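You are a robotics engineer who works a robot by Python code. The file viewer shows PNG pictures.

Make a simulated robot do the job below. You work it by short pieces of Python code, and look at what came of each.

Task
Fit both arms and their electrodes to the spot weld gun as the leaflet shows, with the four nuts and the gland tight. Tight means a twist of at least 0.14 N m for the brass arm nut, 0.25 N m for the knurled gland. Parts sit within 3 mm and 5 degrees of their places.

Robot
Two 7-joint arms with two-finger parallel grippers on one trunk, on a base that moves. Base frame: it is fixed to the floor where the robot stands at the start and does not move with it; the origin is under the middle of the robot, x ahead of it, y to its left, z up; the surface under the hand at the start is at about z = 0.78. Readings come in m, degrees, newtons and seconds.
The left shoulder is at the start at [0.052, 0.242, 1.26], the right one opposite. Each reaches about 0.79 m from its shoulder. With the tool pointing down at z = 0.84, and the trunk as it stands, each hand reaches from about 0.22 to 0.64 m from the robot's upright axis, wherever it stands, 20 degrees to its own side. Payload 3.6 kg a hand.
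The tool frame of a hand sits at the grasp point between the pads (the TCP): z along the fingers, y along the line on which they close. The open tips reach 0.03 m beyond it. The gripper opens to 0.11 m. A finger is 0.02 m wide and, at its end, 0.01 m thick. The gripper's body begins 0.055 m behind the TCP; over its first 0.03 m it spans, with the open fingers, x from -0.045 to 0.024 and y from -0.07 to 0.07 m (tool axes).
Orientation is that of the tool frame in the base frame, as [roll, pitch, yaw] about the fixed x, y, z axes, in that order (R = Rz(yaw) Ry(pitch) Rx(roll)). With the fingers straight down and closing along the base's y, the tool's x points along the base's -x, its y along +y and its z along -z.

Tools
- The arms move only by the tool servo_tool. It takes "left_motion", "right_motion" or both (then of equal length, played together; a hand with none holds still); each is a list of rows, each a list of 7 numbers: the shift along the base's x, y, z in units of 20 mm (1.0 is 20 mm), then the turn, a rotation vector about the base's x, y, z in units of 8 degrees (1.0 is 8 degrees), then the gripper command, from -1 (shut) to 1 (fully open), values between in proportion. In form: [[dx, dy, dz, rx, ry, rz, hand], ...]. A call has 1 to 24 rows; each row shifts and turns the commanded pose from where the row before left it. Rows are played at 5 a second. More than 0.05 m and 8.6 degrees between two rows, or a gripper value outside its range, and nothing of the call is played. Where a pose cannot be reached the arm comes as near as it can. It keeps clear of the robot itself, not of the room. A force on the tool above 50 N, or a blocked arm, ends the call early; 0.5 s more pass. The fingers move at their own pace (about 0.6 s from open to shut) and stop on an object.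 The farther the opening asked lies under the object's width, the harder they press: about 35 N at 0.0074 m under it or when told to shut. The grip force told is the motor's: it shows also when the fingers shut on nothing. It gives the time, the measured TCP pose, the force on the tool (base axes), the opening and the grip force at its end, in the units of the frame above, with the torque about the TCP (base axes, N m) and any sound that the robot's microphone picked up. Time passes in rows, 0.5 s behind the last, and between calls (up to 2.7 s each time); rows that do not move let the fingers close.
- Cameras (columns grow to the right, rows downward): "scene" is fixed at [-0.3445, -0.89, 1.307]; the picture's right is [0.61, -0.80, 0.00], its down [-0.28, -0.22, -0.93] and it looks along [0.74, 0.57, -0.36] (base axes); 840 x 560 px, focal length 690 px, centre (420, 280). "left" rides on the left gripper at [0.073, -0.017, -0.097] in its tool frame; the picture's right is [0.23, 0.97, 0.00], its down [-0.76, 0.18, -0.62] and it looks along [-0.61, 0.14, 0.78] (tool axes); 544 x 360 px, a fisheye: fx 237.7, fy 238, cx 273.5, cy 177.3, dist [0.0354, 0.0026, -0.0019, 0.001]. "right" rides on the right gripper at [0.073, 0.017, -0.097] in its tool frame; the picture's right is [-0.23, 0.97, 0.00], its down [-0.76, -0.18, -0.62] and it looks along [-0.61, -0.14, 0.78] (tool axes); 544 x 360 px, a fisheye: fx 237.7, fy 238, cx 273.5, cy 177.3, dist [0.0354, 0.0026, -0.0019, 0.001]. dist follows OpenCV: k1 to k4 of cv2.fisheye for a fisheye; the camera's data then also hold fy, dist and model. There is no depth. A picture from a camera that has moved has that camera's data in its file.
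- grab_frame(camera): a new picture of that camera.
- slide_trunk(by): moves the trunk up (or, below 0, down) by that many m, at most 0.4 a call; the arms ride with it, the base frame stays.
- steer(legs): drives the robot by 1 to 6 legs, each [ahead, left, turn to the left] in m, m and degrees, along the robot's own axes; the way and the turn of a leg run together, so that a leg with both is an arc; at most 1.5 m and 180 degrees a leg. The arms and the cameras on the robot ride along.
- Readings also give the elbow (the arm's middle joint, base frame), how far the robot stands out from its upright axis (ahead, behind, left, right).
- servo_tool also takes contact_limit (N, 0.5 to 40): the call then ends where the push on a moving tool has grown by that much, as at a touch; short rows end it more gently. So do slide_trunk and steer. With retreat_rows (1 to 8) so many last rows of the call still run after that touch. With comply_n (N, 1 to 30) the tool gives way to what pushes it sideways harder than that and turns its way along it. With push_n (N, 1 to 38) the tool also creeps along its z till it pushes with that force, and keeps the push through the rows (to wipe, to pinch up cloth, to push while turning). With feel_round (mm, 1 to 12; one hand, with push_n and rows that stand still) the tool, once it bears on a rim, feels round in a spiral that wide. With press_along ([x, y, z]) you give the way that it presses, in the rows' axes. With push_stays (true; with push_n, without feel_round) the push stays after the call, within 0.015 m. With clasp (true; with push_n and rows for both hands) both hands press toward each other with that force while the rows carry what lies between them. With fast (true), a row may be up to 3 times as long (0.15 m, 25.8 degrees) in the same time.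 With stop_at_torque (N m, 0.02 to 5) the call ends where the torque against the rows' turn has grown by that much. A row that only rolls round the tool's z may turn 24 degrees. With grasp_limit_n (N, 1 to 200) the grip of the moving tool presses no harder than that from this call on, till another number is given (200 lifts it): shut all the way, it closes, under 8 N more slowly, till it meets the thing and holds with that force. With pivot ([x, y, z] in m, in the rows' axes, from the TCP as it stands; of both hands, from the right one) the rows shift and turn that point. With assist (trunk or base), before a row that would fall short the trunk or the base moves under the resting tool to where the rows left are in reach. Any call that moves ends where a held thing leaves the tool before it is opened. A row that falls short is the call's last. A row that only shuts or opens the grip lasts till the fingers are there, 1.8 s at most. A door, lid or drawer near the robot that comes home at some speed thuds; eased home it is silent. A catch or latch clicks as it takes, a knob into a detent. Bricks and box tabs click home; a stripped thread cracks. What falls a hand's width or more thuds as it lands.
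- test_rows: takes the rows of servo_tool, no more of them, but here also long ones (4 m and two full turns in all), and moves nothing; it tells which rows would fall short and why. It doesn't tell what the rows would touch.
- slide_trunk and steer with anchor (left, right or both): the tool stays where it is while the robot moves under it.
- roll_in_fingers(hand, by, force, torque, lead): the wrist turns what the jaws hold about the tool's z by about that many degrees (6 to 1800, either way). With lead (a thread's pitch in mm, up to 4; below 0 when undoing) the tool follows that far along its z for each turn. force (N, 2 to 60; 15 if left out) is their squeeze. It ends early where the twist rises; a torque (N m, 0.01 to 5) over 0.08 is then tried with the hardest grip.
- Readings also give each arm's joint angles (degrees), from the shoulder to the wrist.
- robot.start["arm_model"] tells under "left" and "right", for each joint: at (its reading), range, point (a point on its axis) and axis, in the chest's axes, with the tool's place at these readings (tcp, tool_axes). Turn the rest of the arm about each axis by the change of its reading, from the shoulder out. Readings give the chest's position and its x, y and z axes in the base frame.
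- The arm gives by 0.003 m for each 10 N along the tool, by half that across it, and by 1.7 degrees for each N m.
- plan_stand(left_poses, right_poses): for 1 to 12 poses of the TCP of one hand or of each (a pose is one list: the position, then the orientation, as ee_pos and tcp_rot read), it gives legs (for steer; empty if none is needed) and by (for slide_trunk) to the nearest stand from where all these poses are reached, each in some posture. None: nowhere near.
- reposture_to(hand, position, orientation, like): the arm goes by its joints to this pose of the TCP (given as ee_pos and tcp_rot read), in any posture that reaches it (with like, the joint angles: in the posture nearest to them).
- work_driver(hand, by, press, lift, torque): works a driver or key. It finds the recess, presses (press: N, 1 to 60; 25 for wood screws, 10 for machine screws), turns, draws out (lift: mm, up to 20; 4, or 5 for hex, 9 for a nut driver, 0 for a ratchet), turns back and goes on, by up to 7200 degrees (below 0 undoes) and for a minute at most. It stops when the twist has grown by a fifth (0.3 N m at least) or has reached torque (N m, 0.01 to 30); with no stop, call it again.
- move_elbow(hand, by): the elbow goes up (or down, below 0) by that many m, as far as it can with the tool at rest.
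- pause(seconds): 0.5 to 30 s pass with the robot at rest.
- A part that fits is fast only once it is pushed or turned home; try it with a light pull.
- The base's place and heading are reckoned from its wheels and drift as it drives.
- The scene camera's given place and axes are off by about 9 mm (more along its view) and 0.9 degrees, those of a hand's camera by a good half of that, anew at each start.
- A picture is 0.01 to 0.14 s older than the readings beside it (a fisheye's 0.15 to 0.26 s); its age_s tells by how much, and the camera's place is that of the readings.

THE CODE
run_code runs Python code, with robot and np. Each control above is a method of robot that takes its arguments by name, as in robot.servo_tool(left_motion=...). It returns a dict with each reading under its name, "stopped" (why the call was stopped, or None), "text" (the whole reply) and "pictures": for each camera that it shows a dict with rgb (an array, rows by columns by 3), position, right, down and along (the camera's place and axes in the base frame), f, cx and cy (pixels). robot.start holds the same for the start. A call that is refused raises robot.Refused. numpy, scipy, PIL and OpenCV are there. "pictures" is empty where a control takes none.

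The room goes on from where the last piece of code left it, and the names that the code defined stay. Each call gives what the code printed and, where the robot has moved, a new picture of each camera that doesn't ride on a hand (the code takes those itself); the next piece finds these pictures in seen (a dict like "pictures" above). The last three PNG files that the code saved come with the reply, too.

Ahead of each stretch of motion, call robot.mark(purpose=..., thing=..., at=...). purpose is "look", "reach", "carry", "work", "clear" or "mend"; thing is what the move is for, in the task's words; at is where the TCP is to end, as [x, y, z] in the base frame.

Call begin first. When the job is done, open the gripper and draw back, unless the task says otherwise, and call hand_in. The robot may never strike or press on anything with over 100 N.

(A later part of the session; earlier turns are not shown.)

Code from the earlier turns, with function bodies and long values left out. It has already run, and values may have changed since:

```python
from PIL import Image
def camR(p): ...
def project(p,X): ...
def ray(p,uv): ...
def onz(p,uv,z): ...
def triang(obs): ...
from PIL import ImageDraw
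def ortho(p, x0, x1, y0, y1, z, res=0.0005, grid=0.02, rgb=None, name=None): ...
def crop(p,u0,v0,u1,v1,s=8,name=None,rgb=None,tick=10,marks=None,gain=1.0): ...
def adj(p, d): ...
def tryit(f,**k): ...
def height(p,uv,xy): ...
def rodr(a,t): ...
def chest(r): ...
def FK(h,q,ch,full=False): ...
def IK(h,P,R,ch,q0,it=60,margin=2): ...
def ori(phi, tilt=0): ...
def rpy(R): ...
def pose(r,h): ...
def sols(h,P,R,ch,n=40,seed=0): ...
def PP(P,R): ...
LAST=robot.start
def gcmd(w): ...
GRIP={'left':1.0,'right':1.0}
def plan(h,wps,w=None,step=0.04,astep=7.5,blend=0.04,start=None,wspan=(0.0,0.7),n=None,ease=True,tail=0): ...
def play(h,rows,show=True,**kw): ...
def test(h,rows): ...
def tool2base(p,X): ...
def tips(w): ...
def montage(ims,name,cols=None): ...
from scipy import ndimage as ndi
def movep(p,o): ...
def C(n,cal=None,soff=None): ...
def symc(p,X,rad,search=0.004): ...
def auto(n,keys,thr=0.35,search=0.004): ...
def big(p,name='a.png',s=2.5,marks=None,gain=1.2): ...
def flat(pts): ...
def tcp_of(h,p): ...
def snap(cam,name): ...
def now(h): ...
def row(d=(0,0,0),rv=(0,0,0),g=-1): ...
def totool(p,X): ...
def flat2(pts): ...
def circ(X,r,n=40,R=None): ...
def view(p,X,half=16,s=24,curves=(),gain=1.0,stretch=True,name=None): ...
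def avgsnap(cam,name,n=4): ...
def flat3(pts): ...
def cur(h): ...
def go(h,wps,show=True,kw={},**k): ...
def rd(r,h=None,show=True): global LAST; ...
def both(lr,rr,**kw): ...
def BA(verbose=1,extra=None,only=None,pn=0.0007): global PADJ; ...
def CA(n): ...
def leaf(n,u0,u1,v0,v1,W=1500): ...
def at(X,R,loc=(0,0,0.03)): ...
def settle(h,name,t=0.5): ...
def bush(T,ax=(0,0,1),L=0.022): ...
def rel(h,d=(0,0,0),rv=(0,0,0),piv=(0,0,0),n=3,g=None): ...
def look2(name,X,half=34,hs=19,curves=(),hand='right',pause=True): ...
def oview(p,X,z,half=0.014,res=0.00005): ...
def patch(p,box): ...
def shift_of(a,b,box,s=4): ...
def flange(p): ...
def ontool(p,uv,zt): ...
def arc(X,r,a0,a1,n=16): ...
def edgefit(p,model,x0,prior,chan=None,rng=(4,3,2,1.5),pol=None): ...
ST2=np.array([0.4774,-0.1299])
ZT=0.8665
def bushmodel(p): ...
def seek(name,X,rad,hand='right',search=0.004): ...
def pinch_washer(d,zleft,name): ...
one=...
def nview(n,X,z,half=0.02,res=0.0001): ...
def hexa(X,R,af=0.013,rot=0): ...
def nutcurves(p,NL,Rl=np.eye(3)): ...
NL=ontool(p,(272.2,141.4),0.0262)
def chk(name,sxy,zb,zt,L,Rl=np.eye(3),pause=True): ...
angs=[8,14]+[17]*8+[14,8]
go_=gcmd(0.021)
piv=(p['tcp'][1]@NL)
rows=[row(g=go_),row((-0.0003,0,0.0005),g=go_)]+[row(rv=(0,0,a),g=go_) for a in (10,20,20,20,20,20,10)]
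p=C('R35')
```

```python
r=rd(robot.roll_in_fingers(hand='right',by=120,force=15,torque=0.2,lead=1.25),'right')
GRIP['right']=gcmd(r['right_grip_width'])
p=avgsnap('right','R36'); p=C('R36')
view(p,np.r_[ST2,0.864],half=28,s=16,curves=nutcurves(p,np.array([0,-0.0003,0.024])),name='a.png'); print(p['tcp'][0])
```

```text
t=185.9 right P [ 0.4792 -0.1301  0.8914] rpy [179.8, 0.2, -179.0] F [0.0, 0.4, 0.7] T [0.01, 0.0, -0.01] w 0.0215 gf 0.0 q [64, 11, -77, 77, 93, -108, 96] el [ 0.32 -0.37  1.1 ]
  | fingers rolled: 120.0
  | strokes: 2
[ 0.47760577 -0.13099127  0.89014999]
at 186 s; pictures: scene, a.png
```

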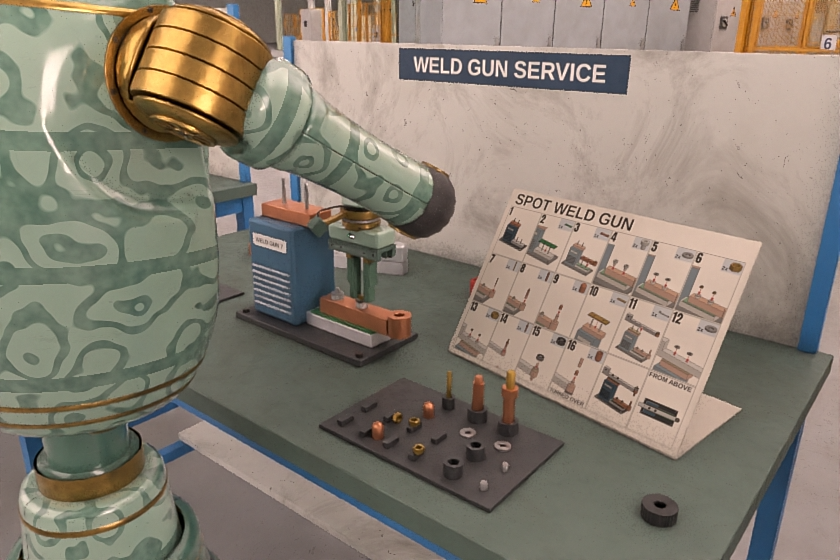

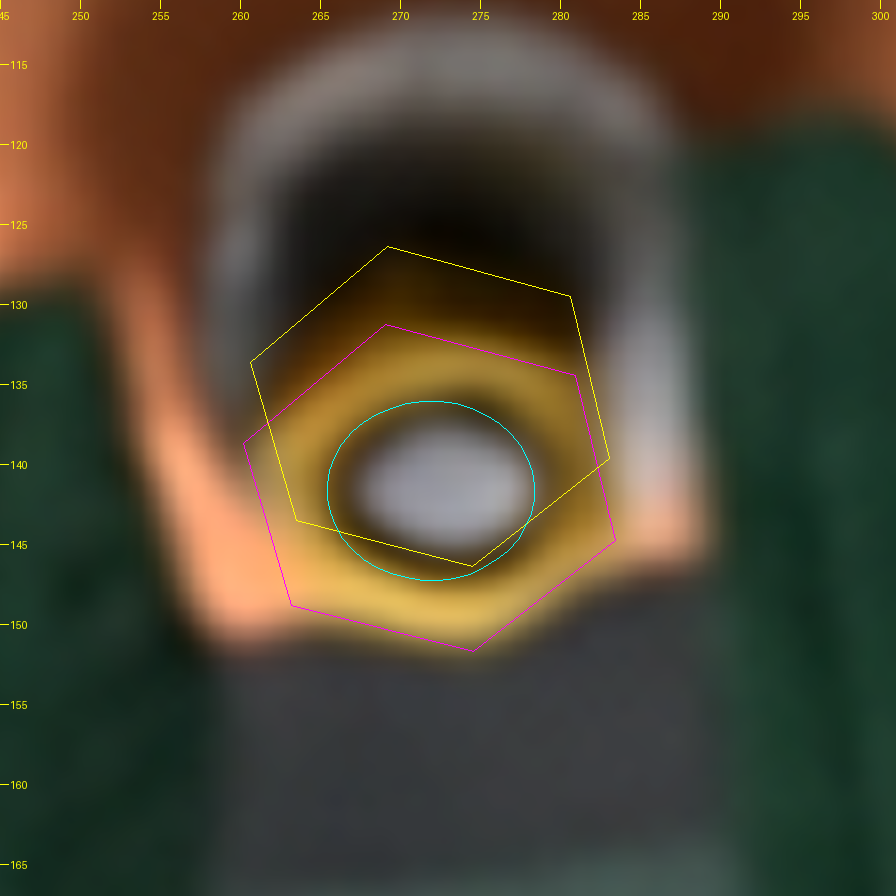

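```python
def phi_of(h):
    R=pose(LAST,h)[1]; return np.degrees(np.arctan2(R[1,0],R[0,0]))%360
def back(h,deg,w,d=(0,0,0)):
    n=int(np.ceil(abs(deg)/22))+1; v=np.ones(n); v[0]=v[-1]=0.5; v=v/v.sum()
    return play(h,[row(np.array(d)*k,(0,0,deg*k),gcmd(w)) for k in v],show=False)
def roll(h,by,**k):
    r=robot.roll_in_fingers(hand=h,by=by,**k); GRIP[h]=gcmd(r[h+'_grip_width']); rd(r,h); return r
back('right',180,0.0215)
r=roll('right',180,force=15,torque=0.2,lead=1.25); print({k:v for k,v in r.items() if k not in ('text','pictures') and not k.startswith(('left','right'))})
p=avgsnap('right','R36'); p=C('R36')
view(p,np.r_[ST2,0.864],half=28,s=16,curves=nutcurves(p,np.array([0,-0.0003,0.024])),name='a.png'); print(p['tcp'][0])
```

```text
t=195.9 right P [ 0.477  -0.1307  0.8904] rpy [-179.6, -0.2, -179.0] F [0.4, 0.8, -0.2] T [0.02, 0.05, 0.01] w 0.0215 gf 0.0 q [67, 11, -82, 77, 96, -105, 96] el [ 0.33 -0.37  1.11]
  | fingers rolled: 180.0
  | strokes: 2
{'stopped': None, 'time_s': 195.9, 'trunk travel left (down, up)': [-0.371, 0.392], 'robot x, y, heading': [-0.0009, -0.101, 0.1], 'stands out': [0.532, 0.27, 0.61, 0.34], 'chest position': [0.0326, -0.1031, 1.2577], 'chest axes': [[0.9958, -0.0021, -0.0919], [0.0021, 1.0, -0.0002], [0.0919, 0.0, 0.9958]], 'stops so far': '1, the hardest at 54 N', 'fingers rolled': 180.0, 'strokes': 2}
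[ 0.47621832 -0.13239689  0.88889268]
at 196 s; pictures: scene, a.png
```

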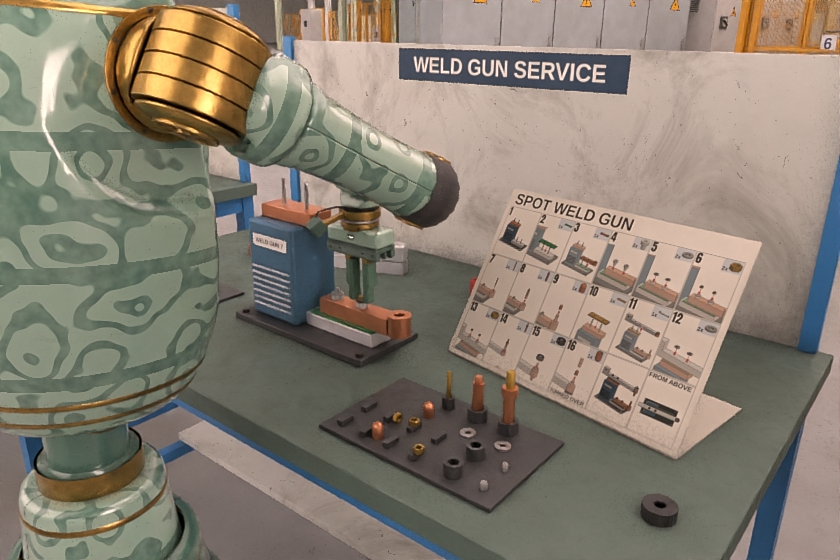

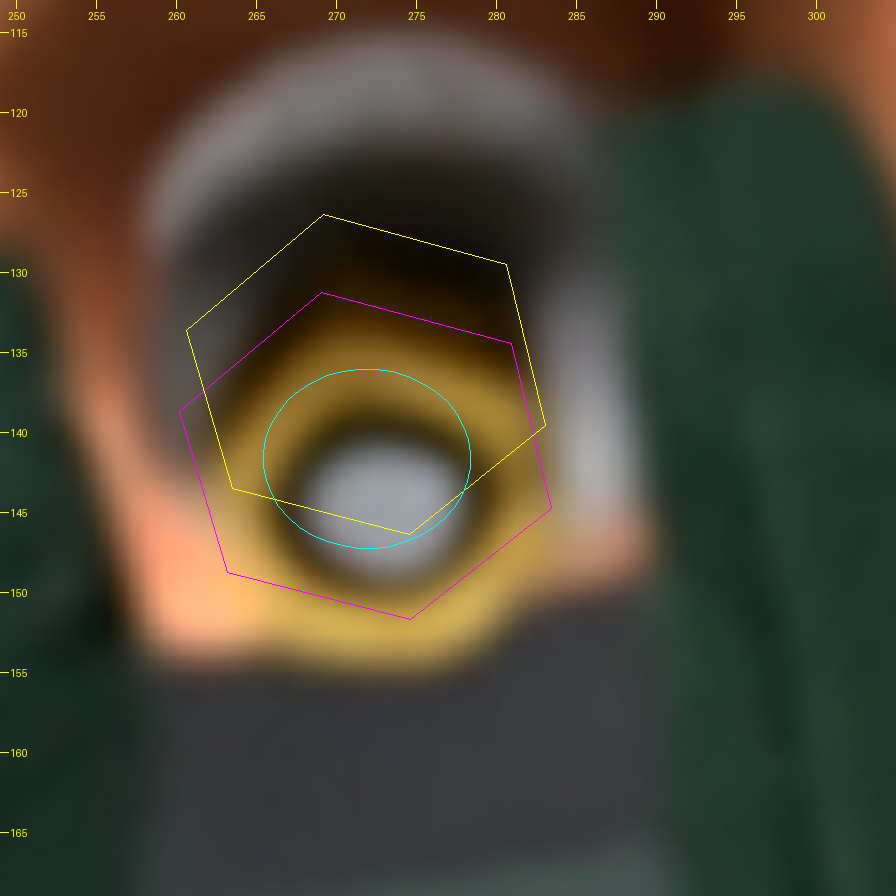

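```python
def zest(h,p): return (p['tcp'][0][2]+LAST[h+'_ee_pos'][2]-0.0013)/2
def nutoff(h,name,ztop,rad=0.0058):
    avgsnap(h,name); p=C(name); z=zest(h,p); zt=z-ztop
    uv,f,Y=symc(p,tool2base(p,[0,0,zt]),rad,0.003); d=Y-tool2base(p,[0,-0.0002,zt])
    return d[:2],z,f,uv
ztop=0.866
for i in range(4):
    d,z,f,uv=nutoff('right','R36',ztop); print('off',d.round(4),round(z,4),round(f,2),uv.round(1))
    if f>0.35 or np.linalg.norm(d)>0.003: d=np.zeros(2)
    back('right',(361-phi_of('right'))//60*60+(60 if (361-phi_of('right'))%60>50 else 0),0.0215,(d[0]*0.8,d[1]*0.8,0.8885-z))
    r=roll('right',180,force=15,torque=0.2,lead=1.25); ztop-=0.0006
    if r['stopped'] or r['fingers rolled']<175: break
p=look2('R36',np.r_[ST2,0.862],half=28,hs=14,pause=False)
```

```text
off [0.0016 0.0003] 0.889 0.19 [273.1 144.6]
t=206.8 right P [ 0.4758 -0.1306  0.8892] rpy [179.9, 0.2, -179.2] F [0.8, -0.2, 0.8] T [0.02, 0.04, -0.01] w 0.0239 gf 0.1 q [67, 12, -82, 77, 95, -104, 96] el [ 0.33 -0.38  1.11]
  | fingers rolled: 180.0
  | strokes: 2
off [0.0027 0.0004] 0.8887 0.34 [273.7 145.8]
t=216.7 right P [ 0.4777 -0.1306  0.8881] rpy [-180.0, -0.2, -179.3] F [-0.8, 0.4, -0.2] T [-0.01, 0.0, 0.06] w 0.0213 gf 0.1 q [68, 11, -83, 76, 96, -103, 96] el [ 0.33 -0.38  1.12]
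  | fingers rolled: 180.0
  | strokes: 2
off [0.0015 0.0004] 0.8871 0.45 [273.3 145.1]
t=226.8 right P [ 0.4764 -0.1309  0.8906] rpy [179.8, 0.4, -179.1] F [-0.5, 0.0, -0.2] T [-0.01, -0.02, 0.0] w 0.0213 gf 0.0 q [68, 12, -83, 77, 96, -102, 96] el [ 0.33 -0.38  1.12]
  | fingers rolled: 180.0
  | strokes: 2
off [0.0007 0.0002] 0.8888 0.61 [272.7 142.1]
t=236.5 right P [ 0.4788 -0.1295  0.8905] rpy [-179.7, -0.5, -178.9] F [-1.1, 0.6, -0.8] T [-0.05, -0.02, -0.01] w 0.0213 gf 0.1 q [69, 11, -84, 76, 97, -102, 95] el [ 0.33 -0.38  1.12]
  | fingers rolled: 180.0
  | strokes: 2
cam tcp [ 0.4759 -0.1321  0.8891] [-179.82   -0.65 -179.  ] read [0.4788, -0.1295, 0.8905] F [-1.1, 0.6, -0.8] T [-0.05, -0.02, -0.01] w 0.0213
at 237 s; pictures: scene, a.png
```

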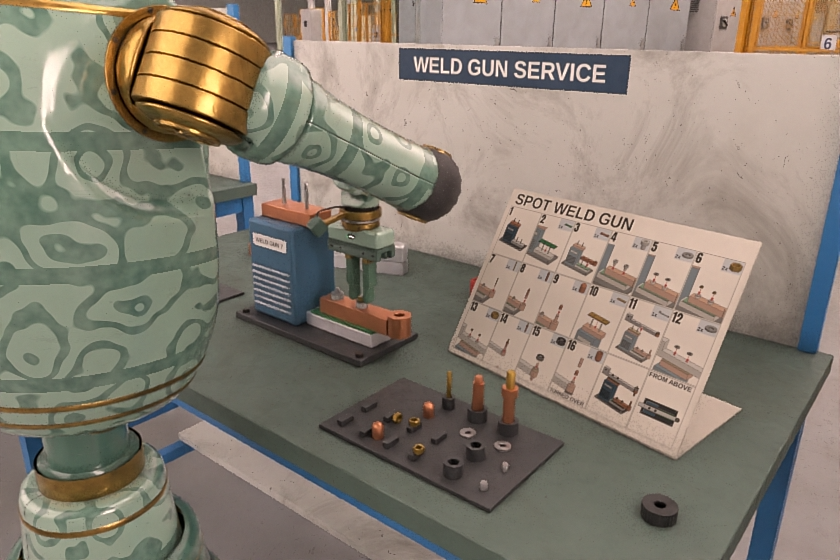

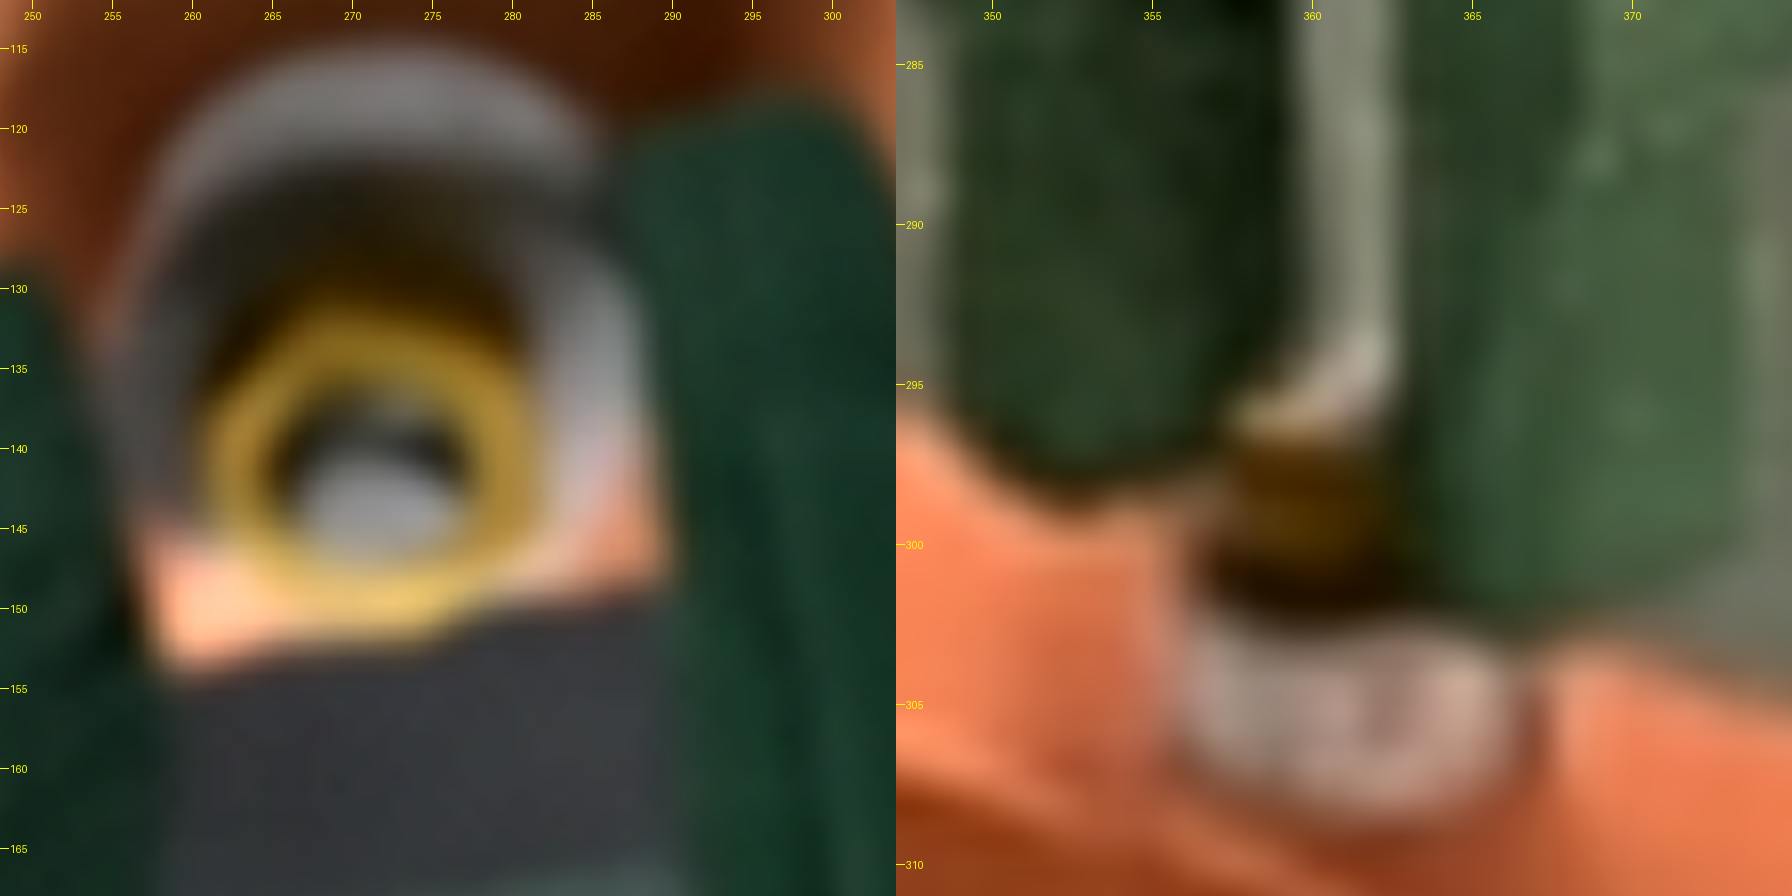

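```python
def yellowc(p,X,rad=0.0062,search=0.003):
    a=p['rgb'].astype(float); y=np.clip((a[...,1]-a[...,2])-0.9*(a[...,0]-a[...,1]),0,None)
    q=dict(p); q['rgb']=np.repeat(y[...,None],3,2); return symc(q,X,rad,search)
def nutoff(h,name,ztop):
    avgsnap(h,name); p=C(name); z=zest(h,p); zt=z-ztop
    uv,f,Y=yellowc(p,tool2base(p,[0,0,zt])); d=Y-tool2base(p,[0,-0.0002,zt])
    return d[:2],z,f,uv
ztop=0.863
for i in range(4):
    d,z,f,uv=nutoff('right','R36',ztop); print('off',d.round(4),round(z,4),round(f,2),uv.round(1))
    if f>0.5 or np.linalg.norm(d)>0.003: d=np.zeros(2)
    back('right',180,0.0215,(d[0]*0.8,d[1]*0.8,0.8885-z))
    r=roll('right',180,force=15,torque=0.2,lead=1.25); ztop=max(ztop-0.0006,0.862)
    if r['stopped'] or r['fingers rolled']<175: break
print(r['text'][-700:])
p=look2('R36',np.r_[ST2,0.862],half=28,hs=14,pause=False)
```

```text
off [ 0.0014 -0.0008] 0.8892 0.04 [271.4 142.1]
t=247.1 right P [ 0.4754 -0.1309  0.8895] rpy [179.6, 0.3, -179.0] F [0.1, 0.4, 0.2] T [-0.02, 0.02, 0.01] w 0.0213 gf 0.1 q [68, 12, -84, 78, 96, -102, 96] el [ 0.33 -0.38  1.12]
  | fingers rolled: 180.0
  | strokes: 2
off [0.0031 0.0004] 0.8878 0.1 [273.7 144.6]
t=258.0 right P [ 0.4817 -0.1294  0.8889] rpy [-179.7, -0.5, -179.0] F [-0.2, -0.2, 0.0] T [-0.02, 0.0, 0.01] w 0.0208 gf 0.1 q [69, 11, -84, 75, 97, -102, 95] el [ 0.33 -0.37  1.12]
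  | fingers rolled: 180.0
  | strokes: 2
off [-0.0013 -0.0008] 0.888 0.15 [270.4 138.5]
t=270.0 right P [ 0.4756 -0.1304  0.8894] rpy [179.8, 0.3, -179.0] F [-0.5, 0.6, -1.5] T [-0.01, 0.01, 0.01] w 0.0225 gf 0.0 q [69, 12, -84, 78, 96, -102, 96] el [ 0.33 -0.38  1.12]
  | fingers rolled: 180.0
  | strokes: 2
off [0.0031 0.0002] 0.8888 0.14 [273.5 143.5]
t=281.9 right P [ 0.4796 -0.1309  0.8916] rpy [-179.7, -0.4, -179.1] F [0.4, 0.0, -0.1] T [0.01, -0.02, -0.02] w 0.0227 gf 0.0 q [69, 11, -84, 76, 97, -102, 96] el [ 0.33 -0.38  1.12]
  | fingers rolled: 180.0
  | strokes: 2
bow: [0.1292, 0.4427, 1.2508]
right_ee_pos: [0.4796, -0.1309, 0.8916]
right_tcp_rot: [-179.7, -0.4, -179.1]
right_force: [0.4, 0.0, -0.1]
right_mean force: [-0.15, -0.15, 0.14]
right_wrist_torque: [0.01, -0.02, -0.02]
right_grip_width: 0.0227
right_gripper_force: 0.0
right_joint angles: [69.4, 11.0, -84.4, 75.8, 97.3, -102.2, 95.5]
right_elbow: [0.3347, -0.378, 1.1219]
trunk travel left (down, up): [-0.371, 0.392]
robot x, y, heading: [-0.0009, -0.101, 0.1]
stands out: [0.535, 0.27, 0.61, 0.339]
chest position: [0.0326, -0.1031, 1.2577]
chest axes: [[0.9958, -0.0021, -0.0919], [0.0021, 1.0, -0.0002], [0.0919, 0.0, 0.9958]]
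stops so far: 1, the hardest at 54 N
fingers rolled: 180.0
strokes: 2
cam tcp [ 0.479  -0.1318  0.888 ] [-179.7    -0.6  -179.11] read [0.4796, -0.1309, 0.8916] F [0.4, 0.0, -0.1] T [0.01, -0.02, -0.02] w 0.0227
at 282 s; pictures: scene, a.png
```

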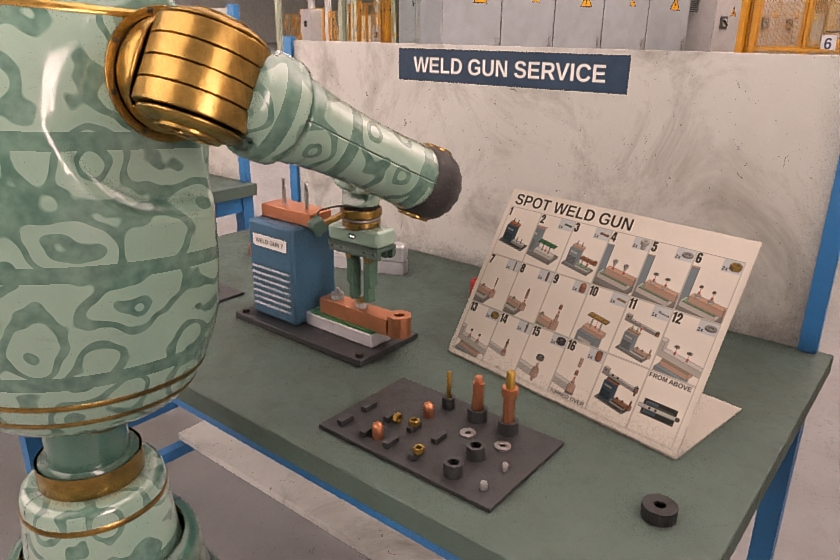

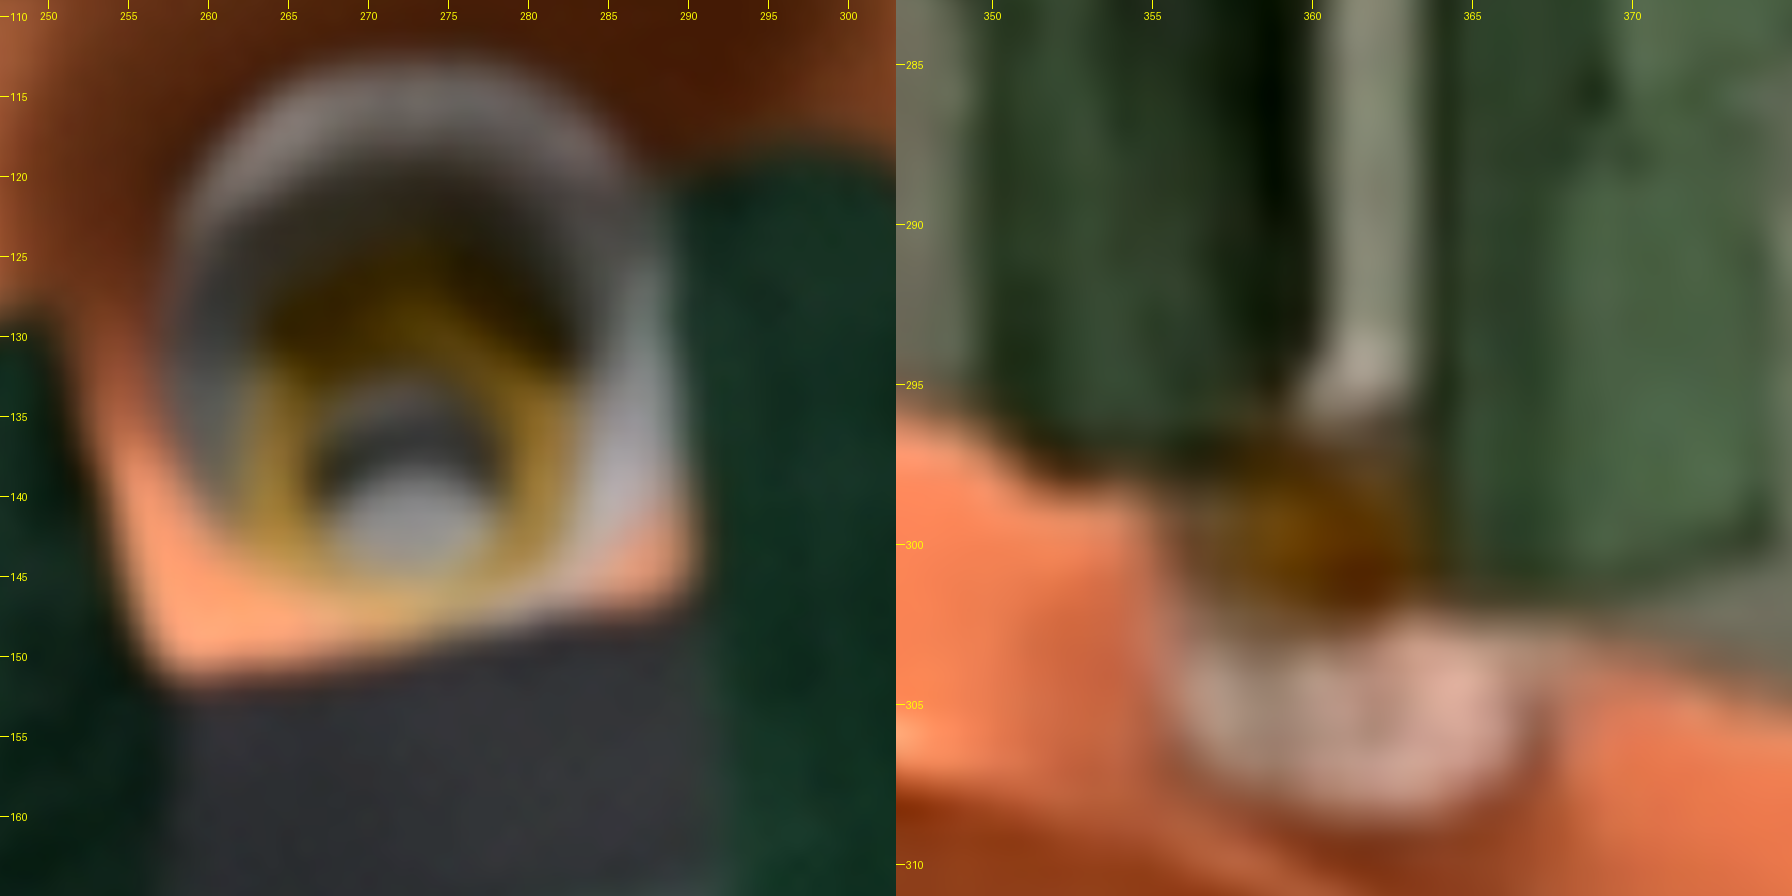

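```python
def hexfit(p,X,ztop=None,rot0=None):
    """fit the top hexagon of a brass nut; returns centre and angle of a corner (deg, base frame)"""
    a=p['rgb'].astype(float); y=np.clip((a[...,1]-a[...,2])-0.9*(a[...,0]-a[...,1]),0,None)
    uv,f,Y=yellowc(p,X)
    th=np.radians(np.arange(0,360,5)); prof=0
    for r in(0.0062,0.0066,0.007,0.0074):
        q=project(p,Y+np.stack([r*np.cos(th),r*np.sin(th),0*th],1)); prof=prof+ndi.map_coordinates(y,q.T[::-1],order=1)
    c=(prof*np.exp(6j*th)).sum()/prof.sum()
    return Y,np.degrees(np.angle(c))/6%60,abs(c),f
p=C('R36'); z=zest('right',p); X=tool2base(p,[0,0,z-0.862])
Y,ang,amp,f=hexfit(p,X); print(Y,ang,amp,f,phi_of('right'),z,totool(p,Y))
im=ortho(p,Y[0]-0.015,Y[0]+0.015,Y[1]-0.015,Y[1]+0.015,Y[2],res=0.00004,grid=0); d=ImageDraw.Draw(im)
H=hexa(Y,np.eye(3),rot=ang); d.line([((Y[1]+0.015-h[1])/0.00004,(Y[0]+0.015-h[0])/0.00004) for h in H],fill=(255,0,255))
Image.fromarray(np.clip(np.array(im).astype(float)*1.6,0,255).astype(np.uint8)).save('a.png')
```

```text
[ 0.47820362 -0.13176413  0.86086953] 48.04510672623074 0.05430923052480685 0.15018238127231598 180.9 0.8891676832889345 [0.00046516 0.00018264 0.02717156]
at 282 s; pictures: a.png
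```

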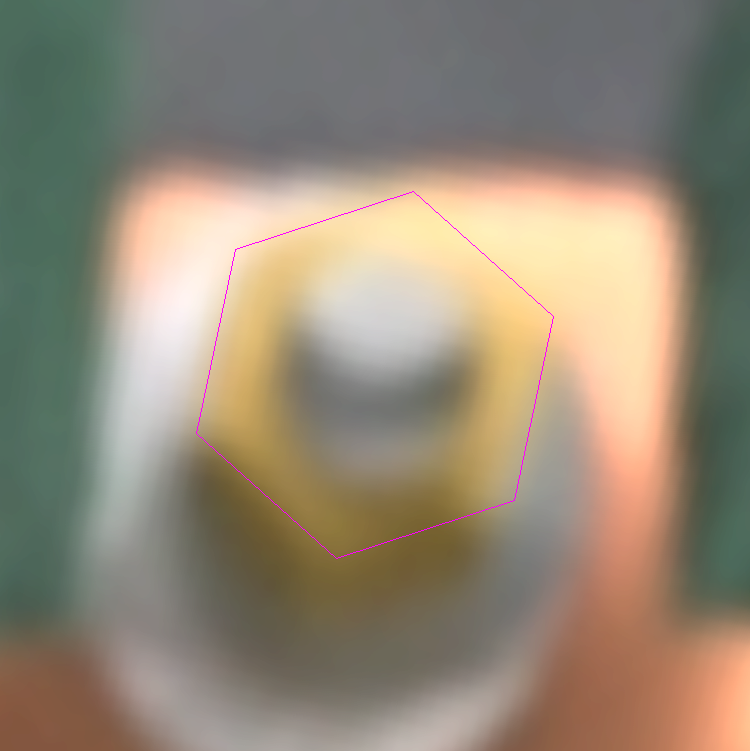

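```python
back('right',46,0.0215,(-0.0004,0,0))
g=gcmd(0.017)
r=play('right',[row(g=g)]+[row((0,0,-0.001),g=g)]*7,contact_limit=3)
r=play('right',[row((0,0,0.0006),g=g),row(g=-1),row(g=-1),row(g=-1)],grasp_limit_n=200)
T0=r['right_wrist_torque']
r=play('right',[row(rv=(0,0,-1.5))]*20,stop_at_torque=0.18)
r=rd(robot.pause(seconds=0.5),'right')
```

```text
t=285.0 right P [ 0.479  -0.1312  0.889 ] rpy [-179.8, 0.0, -132.9] F [-0.8, 0.5, 0.9] T [0.01, 0.04, 0.03] w 0.0169 gf 0.1 q [68, 11, -82, 76, 96, -103, 49] el [ 0.33 -0.38  1.12]
  | right joints allow a turn about the tool's z of: [120.0, -220.0]
  | stopped in row 6 (right hand): the force on the tool changed by as much as was asked; the commanded pose now lies on the row's line, as far along as the tool got
t=286.0 right P [ 0.4781 -0.1287  0.8886] rpy [-180.0, -0.1, -133.0] F [-2.6, 2.3, -0.3] T [0.03, 0.06, -0.14] w 0.0124 gf 35.2 q [68, 11, -82, 76, 96, -103, 50] el [ 0.33 -0.38  1.12]
  | right joints allow a turn about the tool's z of: [120.0, -220.0]
t=287.5 right P [ 0.4781 -0.1285  0.8886] rpy [-179.9, -0.5, -138.4] F [-2.1, -0.2, 0.8] T [0.03, 0.03, -0.01] w 0.0122 gf 34.9 q [68, 11, -83, 76, 96, -103, 55] el [ 0.33 -0.38  1.12]
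  | right joints allow a turn about the tool's z of: [120.0, -220.0]
  | stopped in row 6 (right hand): the torque grew by the amount asked; the commanded pose is now the measured one
t=288.0 right P [ 0.4781 -0.1285  0.8886] rpy [-179.8, -0.4, -138.3] F [-1.5, -1.4, 1.5] T [0.03, 0.08, -0.06] w 0.0122 gf 35.3 q [68, 11, -83, 76, 96, -103, 55] el [ 0.33 -0.38  1.12]
at 288 s; pictures: scene
```

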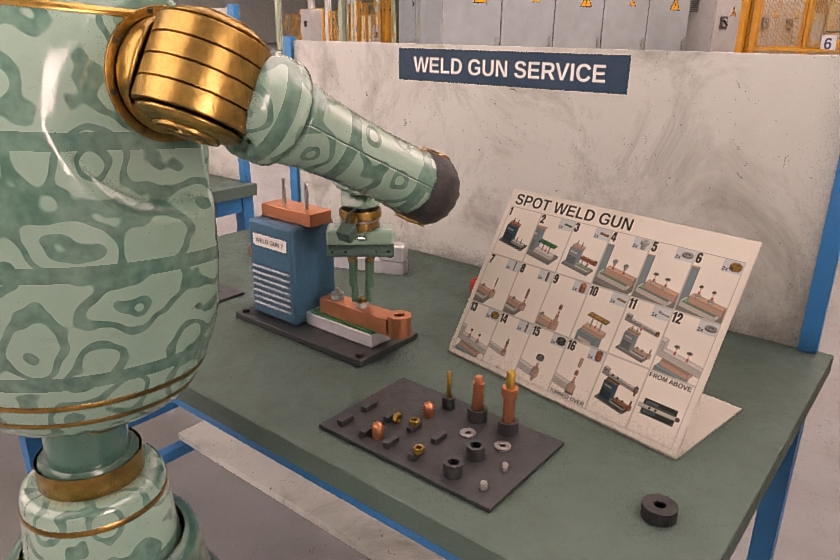

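```python
def tighten(h,target,step=2.0,nmax=20,piv=None):
    out=[]
    for i in range(nmax):
        rows=rel(h,rv=(0,0,-step),piv=(0,0,0) if piv is None else piv,n=2)
        r=play(h,rows,show=False)
        F=np.array(r[h+'_force']); T=np.array(r[h+'_wrist_torque'])
        tz=T[2]-(np.cross(piv,F)[2] if piv is not None else 0)
        out.append((round(phi_of(h),1),round(float(tz),3),r[h+'_grip_width']))
        if 'sound' in r['text'] or r['stopped']: print(r['text'][-400:]); break
        if tz>=target: break
    print(out); return out
o=tighten('right',0.21)
for i in range(2): r=rd(robot.pause(seconds=0.5),'right')
```

```text
[(np.float64(219.9), 0.11, 0.0122), (np.float64(218.5), 0.14, 0.0122), (np.float64(216.3), 0.21, 0.0123)]
t=290.5 right P [ 0.4781 -0.1286  0.8886] rpy [-179.7, -0.2, -143.9] F [-2.3, 1.1, 0.8] T [0.12, 0.04, 0.14] w 0.0123 gf 35.8 q [68, 11, -83, 76, 96, -103, 60] el [ 0.33 -0.38  1.12]
t=291.0 right P [ 0.4781 -0.1286  0.8886] rpy [-179.9, -0.2, -144.0] F [-4.0, 1.1, 1.4] T [0.12, 0.12, 0.09] w 0.0123 gf 35.1 q [68, 11, -83, 76, 96, -103, 60] el [ 0.33 -0.38  1.12]
at 291 s; pictures: scene
```

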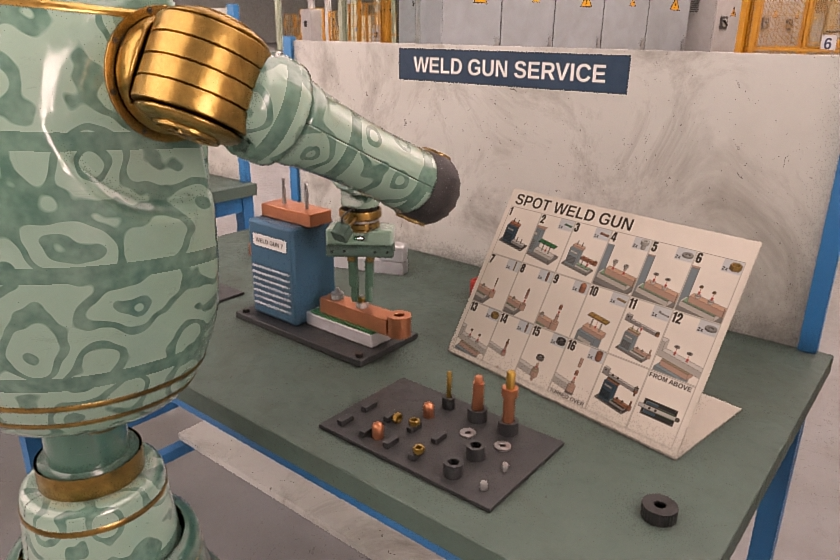

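```python
o=tighten('right',0.25,step=2.5,nmax=12)
for i in range(2): r=rd(robot.pause(seconds=0.5),'right')
```

```text
[(np.float64(213.9), 0.19, 0.0123), (np.float64(211.3), 0.33, 0.0123)]
t=292.8 right P [ 0.4782 -0.1285  0.8886] rpy [-179.8, -0.4, -148.8] F [-1.1, -0.4, 0.9] T [-0.09, 0.04, 0.09] w 0.0123 gf 35.2 q [68, 11, -83, 76, 96, -103, 65] el [ 0.33 -0.37  1.12]
t=293.3 right P [ 0.4782 -0.1285  0.8886] rpy [-179.7, -0.4, -148.8] F [-1.4, -0.6, 1.6] T [0.13, 0.02, 0.12] w 0.0123 gf 34.5 q [68, 11, -83, 76, 96, -103, 66] el [ 0.33 -0.37  1.12]
at 293 s; pictures: scene
```

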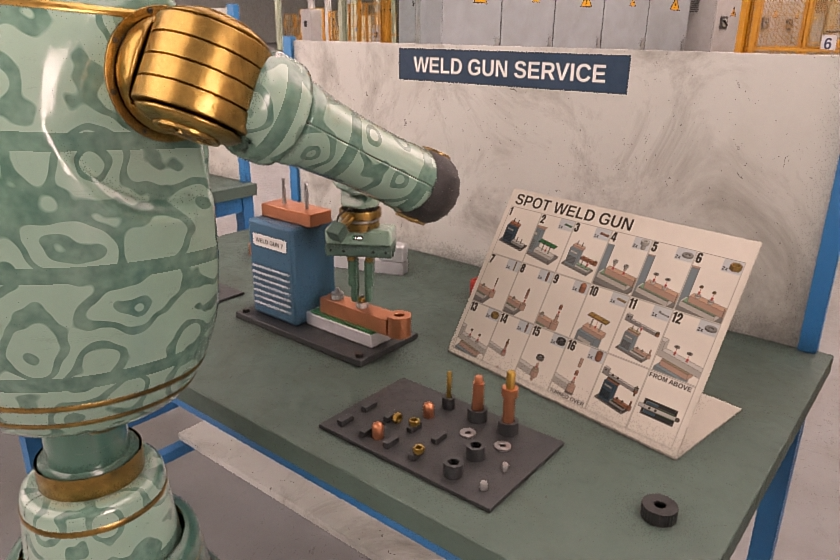

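```python
r=roll('right',50,force=35,torque=0.22,lead=1.25); print(r['stopped'])
p=look2('R37',np.r_[ST2,0.862],half=28,hs=14,pause=False)
z=zest('right',p); Y,ang,amp,f=hexfit(p,tool2base(p,[0,0,z-0.862])); print(Y,ang,amp,f,phi_of('right')%60)
```

```text
t=299.1 right P [ 0.4784 -0.1288  0.8886] rpy [-179.1, -0.4, 160.7] F [0.3, 0.7, -0.6] T [0.0, -0.02, 0.0] w 0.0202 gf 0.2 q [70, 11, -86, 75, 98, -102, 116] el [ 0.33 -0.37  1.13]
  | fingers rolled: 50.0
  | strokes: 1
None
cam tcp [ 0.4789 -0.1321  0.8881] [-179.03   -0.42  160.54] read [0.4784, -0.1288, 0.8886] F [0.3, 0.7, -0.6] T [0.0, -0.02, 0.0] w 0.0202
[ 0.47872312 -0.13253216  0.86238757] 28.03870472133609 0.050064208585196515 0.16432812809944153 40.70000000000002
at 299 s; pictures: scene, a.png
```

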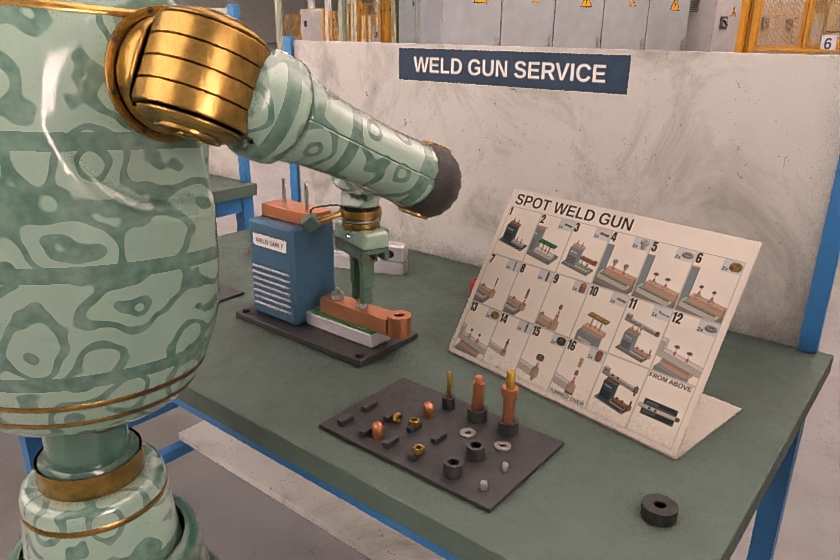

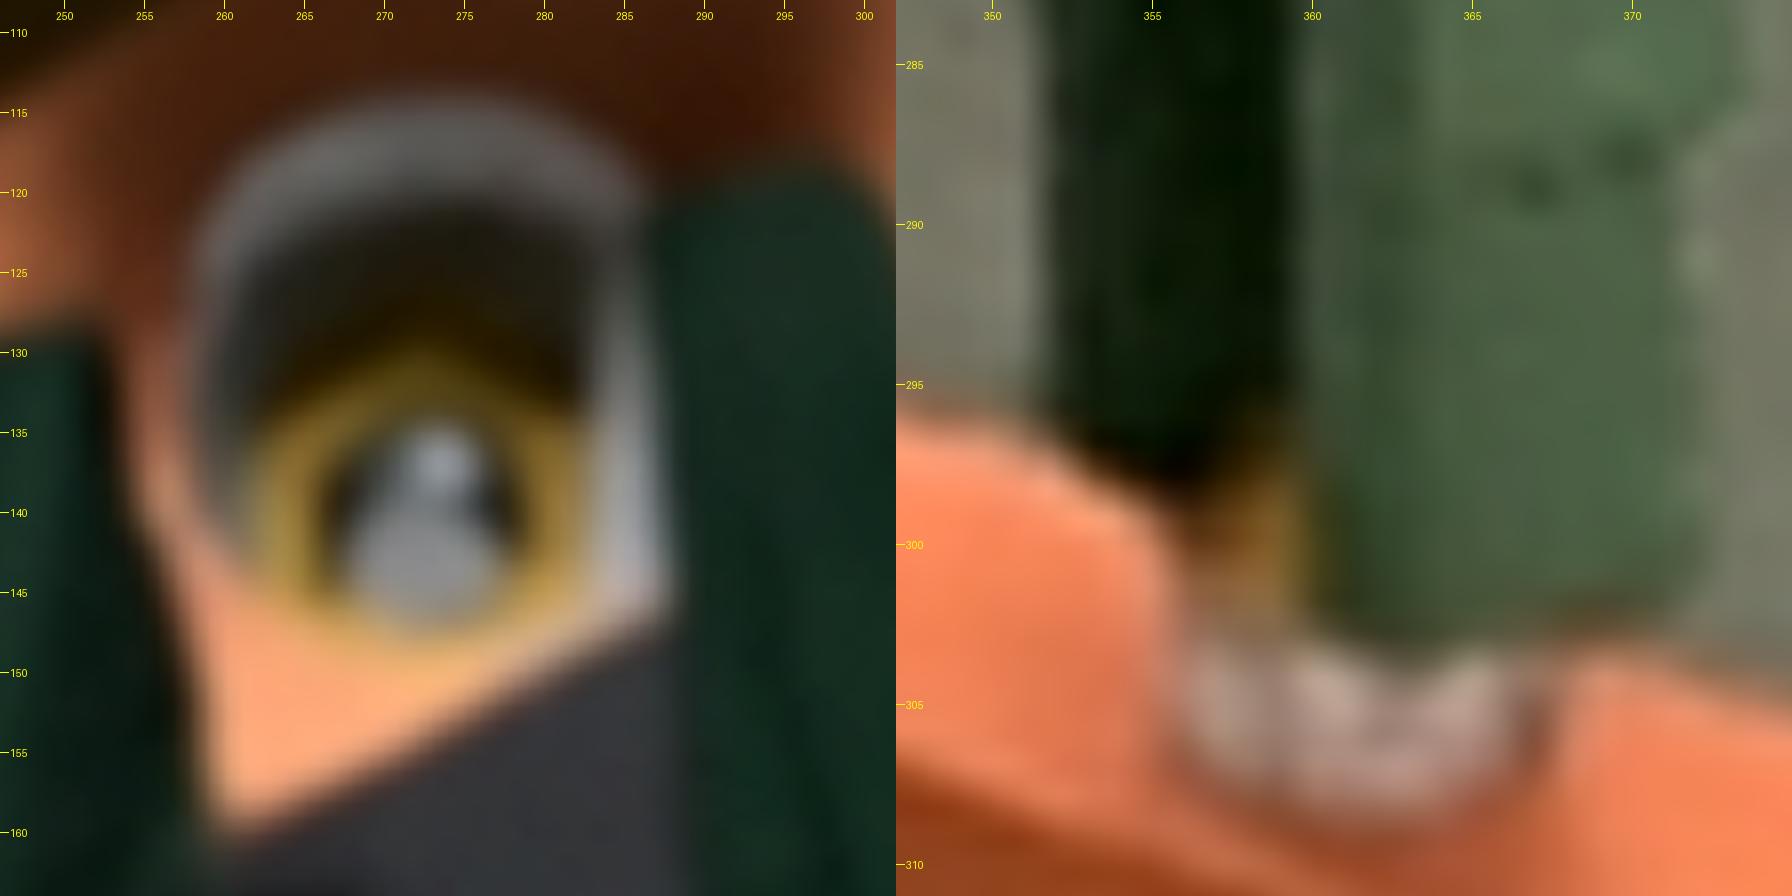

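```python
def boxpts(x,y,z,n=7): return np.array([[a,b,c] for a in np.linspace(*x,n) for b in np.linspace(*y,2*n-1) for c in np.linspace(*z,n)])
def cylpts(r,z): return np.array([[r*np.cos(a),r*np.sin(a),c] for a in np.linspace(0,2*np.pi,24) for c in np.linspace(*z,5)])
def handpts(h='right',w=0.022):
    s=1 if h=='right' else -1
    return np.concatenate([boxpts((-0.024,0.024),(-0.062,0.062),(-0.098,-0.055)),boxpts((-0.045,-0.024),(-0.021,0.021),(-0.097,-0.055),4),cylpts(0.037,(-0.15,-0.098)),cylpts(0.052,(-0.24,-0.15)),
      boxpts((0.055,0.102),(s*0.017-0.02,s*0.017+0.02),(-0.125,-0.078),3),boxpts((-0.01,0.01),(w/2,w/2+0.014),(-0.055,0.0),3),boxpts((-0.01,0.01),(-w/2-0.014,-w/2),(-0.055,0.0),3)])
def dbox(X,lo,hi):
    d=np.maximum(np.array(lo)-X,X-np.array(hi)); return np.linalg.norm(np.maximum(d,0),axis=1)+np.minimum(d.max(1),0)
GUN=[((0.43,-0.022,0.79),(0.527,0.11,0.973)),((0.454,-0.0345,0.973),(0.505,0.096,0.998))]
def clear(P,R,obs=GUN,h='right',w=0.022):
    X=P+handpts(h,w)@R.T; return min(dbox(X,*b).min() for b in obs)
for al in(15,20,25,30):
    loc=(0.01-0.0035/np.cos(np.radians(al)),0,0.03)
    print(al,[(th,round(1000*min(clear(at([0.4781,-0.0699,zt],ori(269.4+s*th,al),loc),ori(269.4+s*th,al)) for s in(-1,1) for zt in(0.858,0.864,0.872)))) for th in(0,30,40,45,50,55,60,65)])
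```

```text
15 [(0, 9), (30, 4), (40, 2), (45, -2), (50, -5), (55, -7), (60, -10), (65, -12)]
20 [(0, 16), (30, 9), (40, 8), (45, 4), (50, 0), (55, -3), (60, -6), (65, -8)]
25 [(0, 25), (30, 16), (40, 14), (45, 10), (50, 5), (55, 2), (60, -2), (65, -5)]
30 [(0, 34), (30, 23), (40, 21), (45, 17), (50, 11), (55, 6), (60, 2), (65, -2)]
at 299 s; pictures: none, as the robot has not moved
```

```python
robot.mark(purpose='reach',thing='second brass arm nut',at=[0.305,-0.383,0.823])
Rn=ori(178,20); LC=np.array([0.01,0,0.03]); NB=np.array([0.3097,-0.3833,0.7977])
G=at(NB+[-0.0035,0,-0.0067],Rn,LC); print(G)
P0,_=cur('right')
wps=[(P0+[0,-0.003,0.045],None),([0.40,-0.26,0.945],ori(172,10)),(G+[0,0,0.075],Rn),(G+[0,0,0.016],None)]
rows=plan('right',wps,start=cur('right'),w=0.022,wspan=(0.3,0.8),step=0.035,blend=0.035,tail=1); test('right',rows)
r=play('right',rows)
p=settle('right','R38'); z=zest('right',p); dz=p['tcp'][0][2]-z
Y,ang,amp,f=hexfit(p,NB+[0,0,dz]); print(Y.round(4),ang,amp,f,'cam tcp',p['tcp'][0].round(4),z)
d=(Y-NB+G)-p['tcp'][0]; print('to go',d.round(4))
montage([view(p,Y,half=22,s=18,curves=[hexa(Y,np.eye(3),rot=ang),hexa(Y-[0,0,0.0065],np.eye(3),rot=ang)]),crop(p,190,60,350,210,5,gain=1.4)],'a.png')
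```

```text
[ 0.30533685 -0.38326986  0.82261098]
TEST 15 every row is in reach
t=302.3 right P [ 0.3063 -0.3829  0.8393] rpy [180.0, 19.8, 178.3] F [-0.5, 0.7, -0.3] T [0.0, 0.01, 0.02] w 0.0213 gf 0.1 q [47, 68, -94, 130, 42, -76, 105] el [ 0.15 -0.62  1.15]
  | right joints allow a turn about the tool's z of: [70.0, -300.0]
[ 0.3105 -0.386   0.7976] 2.404431758825636 0.020220907563783915 0.07042136043310165 cam tcp [ 0.304  -0.3845  0.8381] 0.8382119043384129
to go [ 0.0021 -0.0015 -0.0156]
at 303 s; pictures: scene, a.png
```

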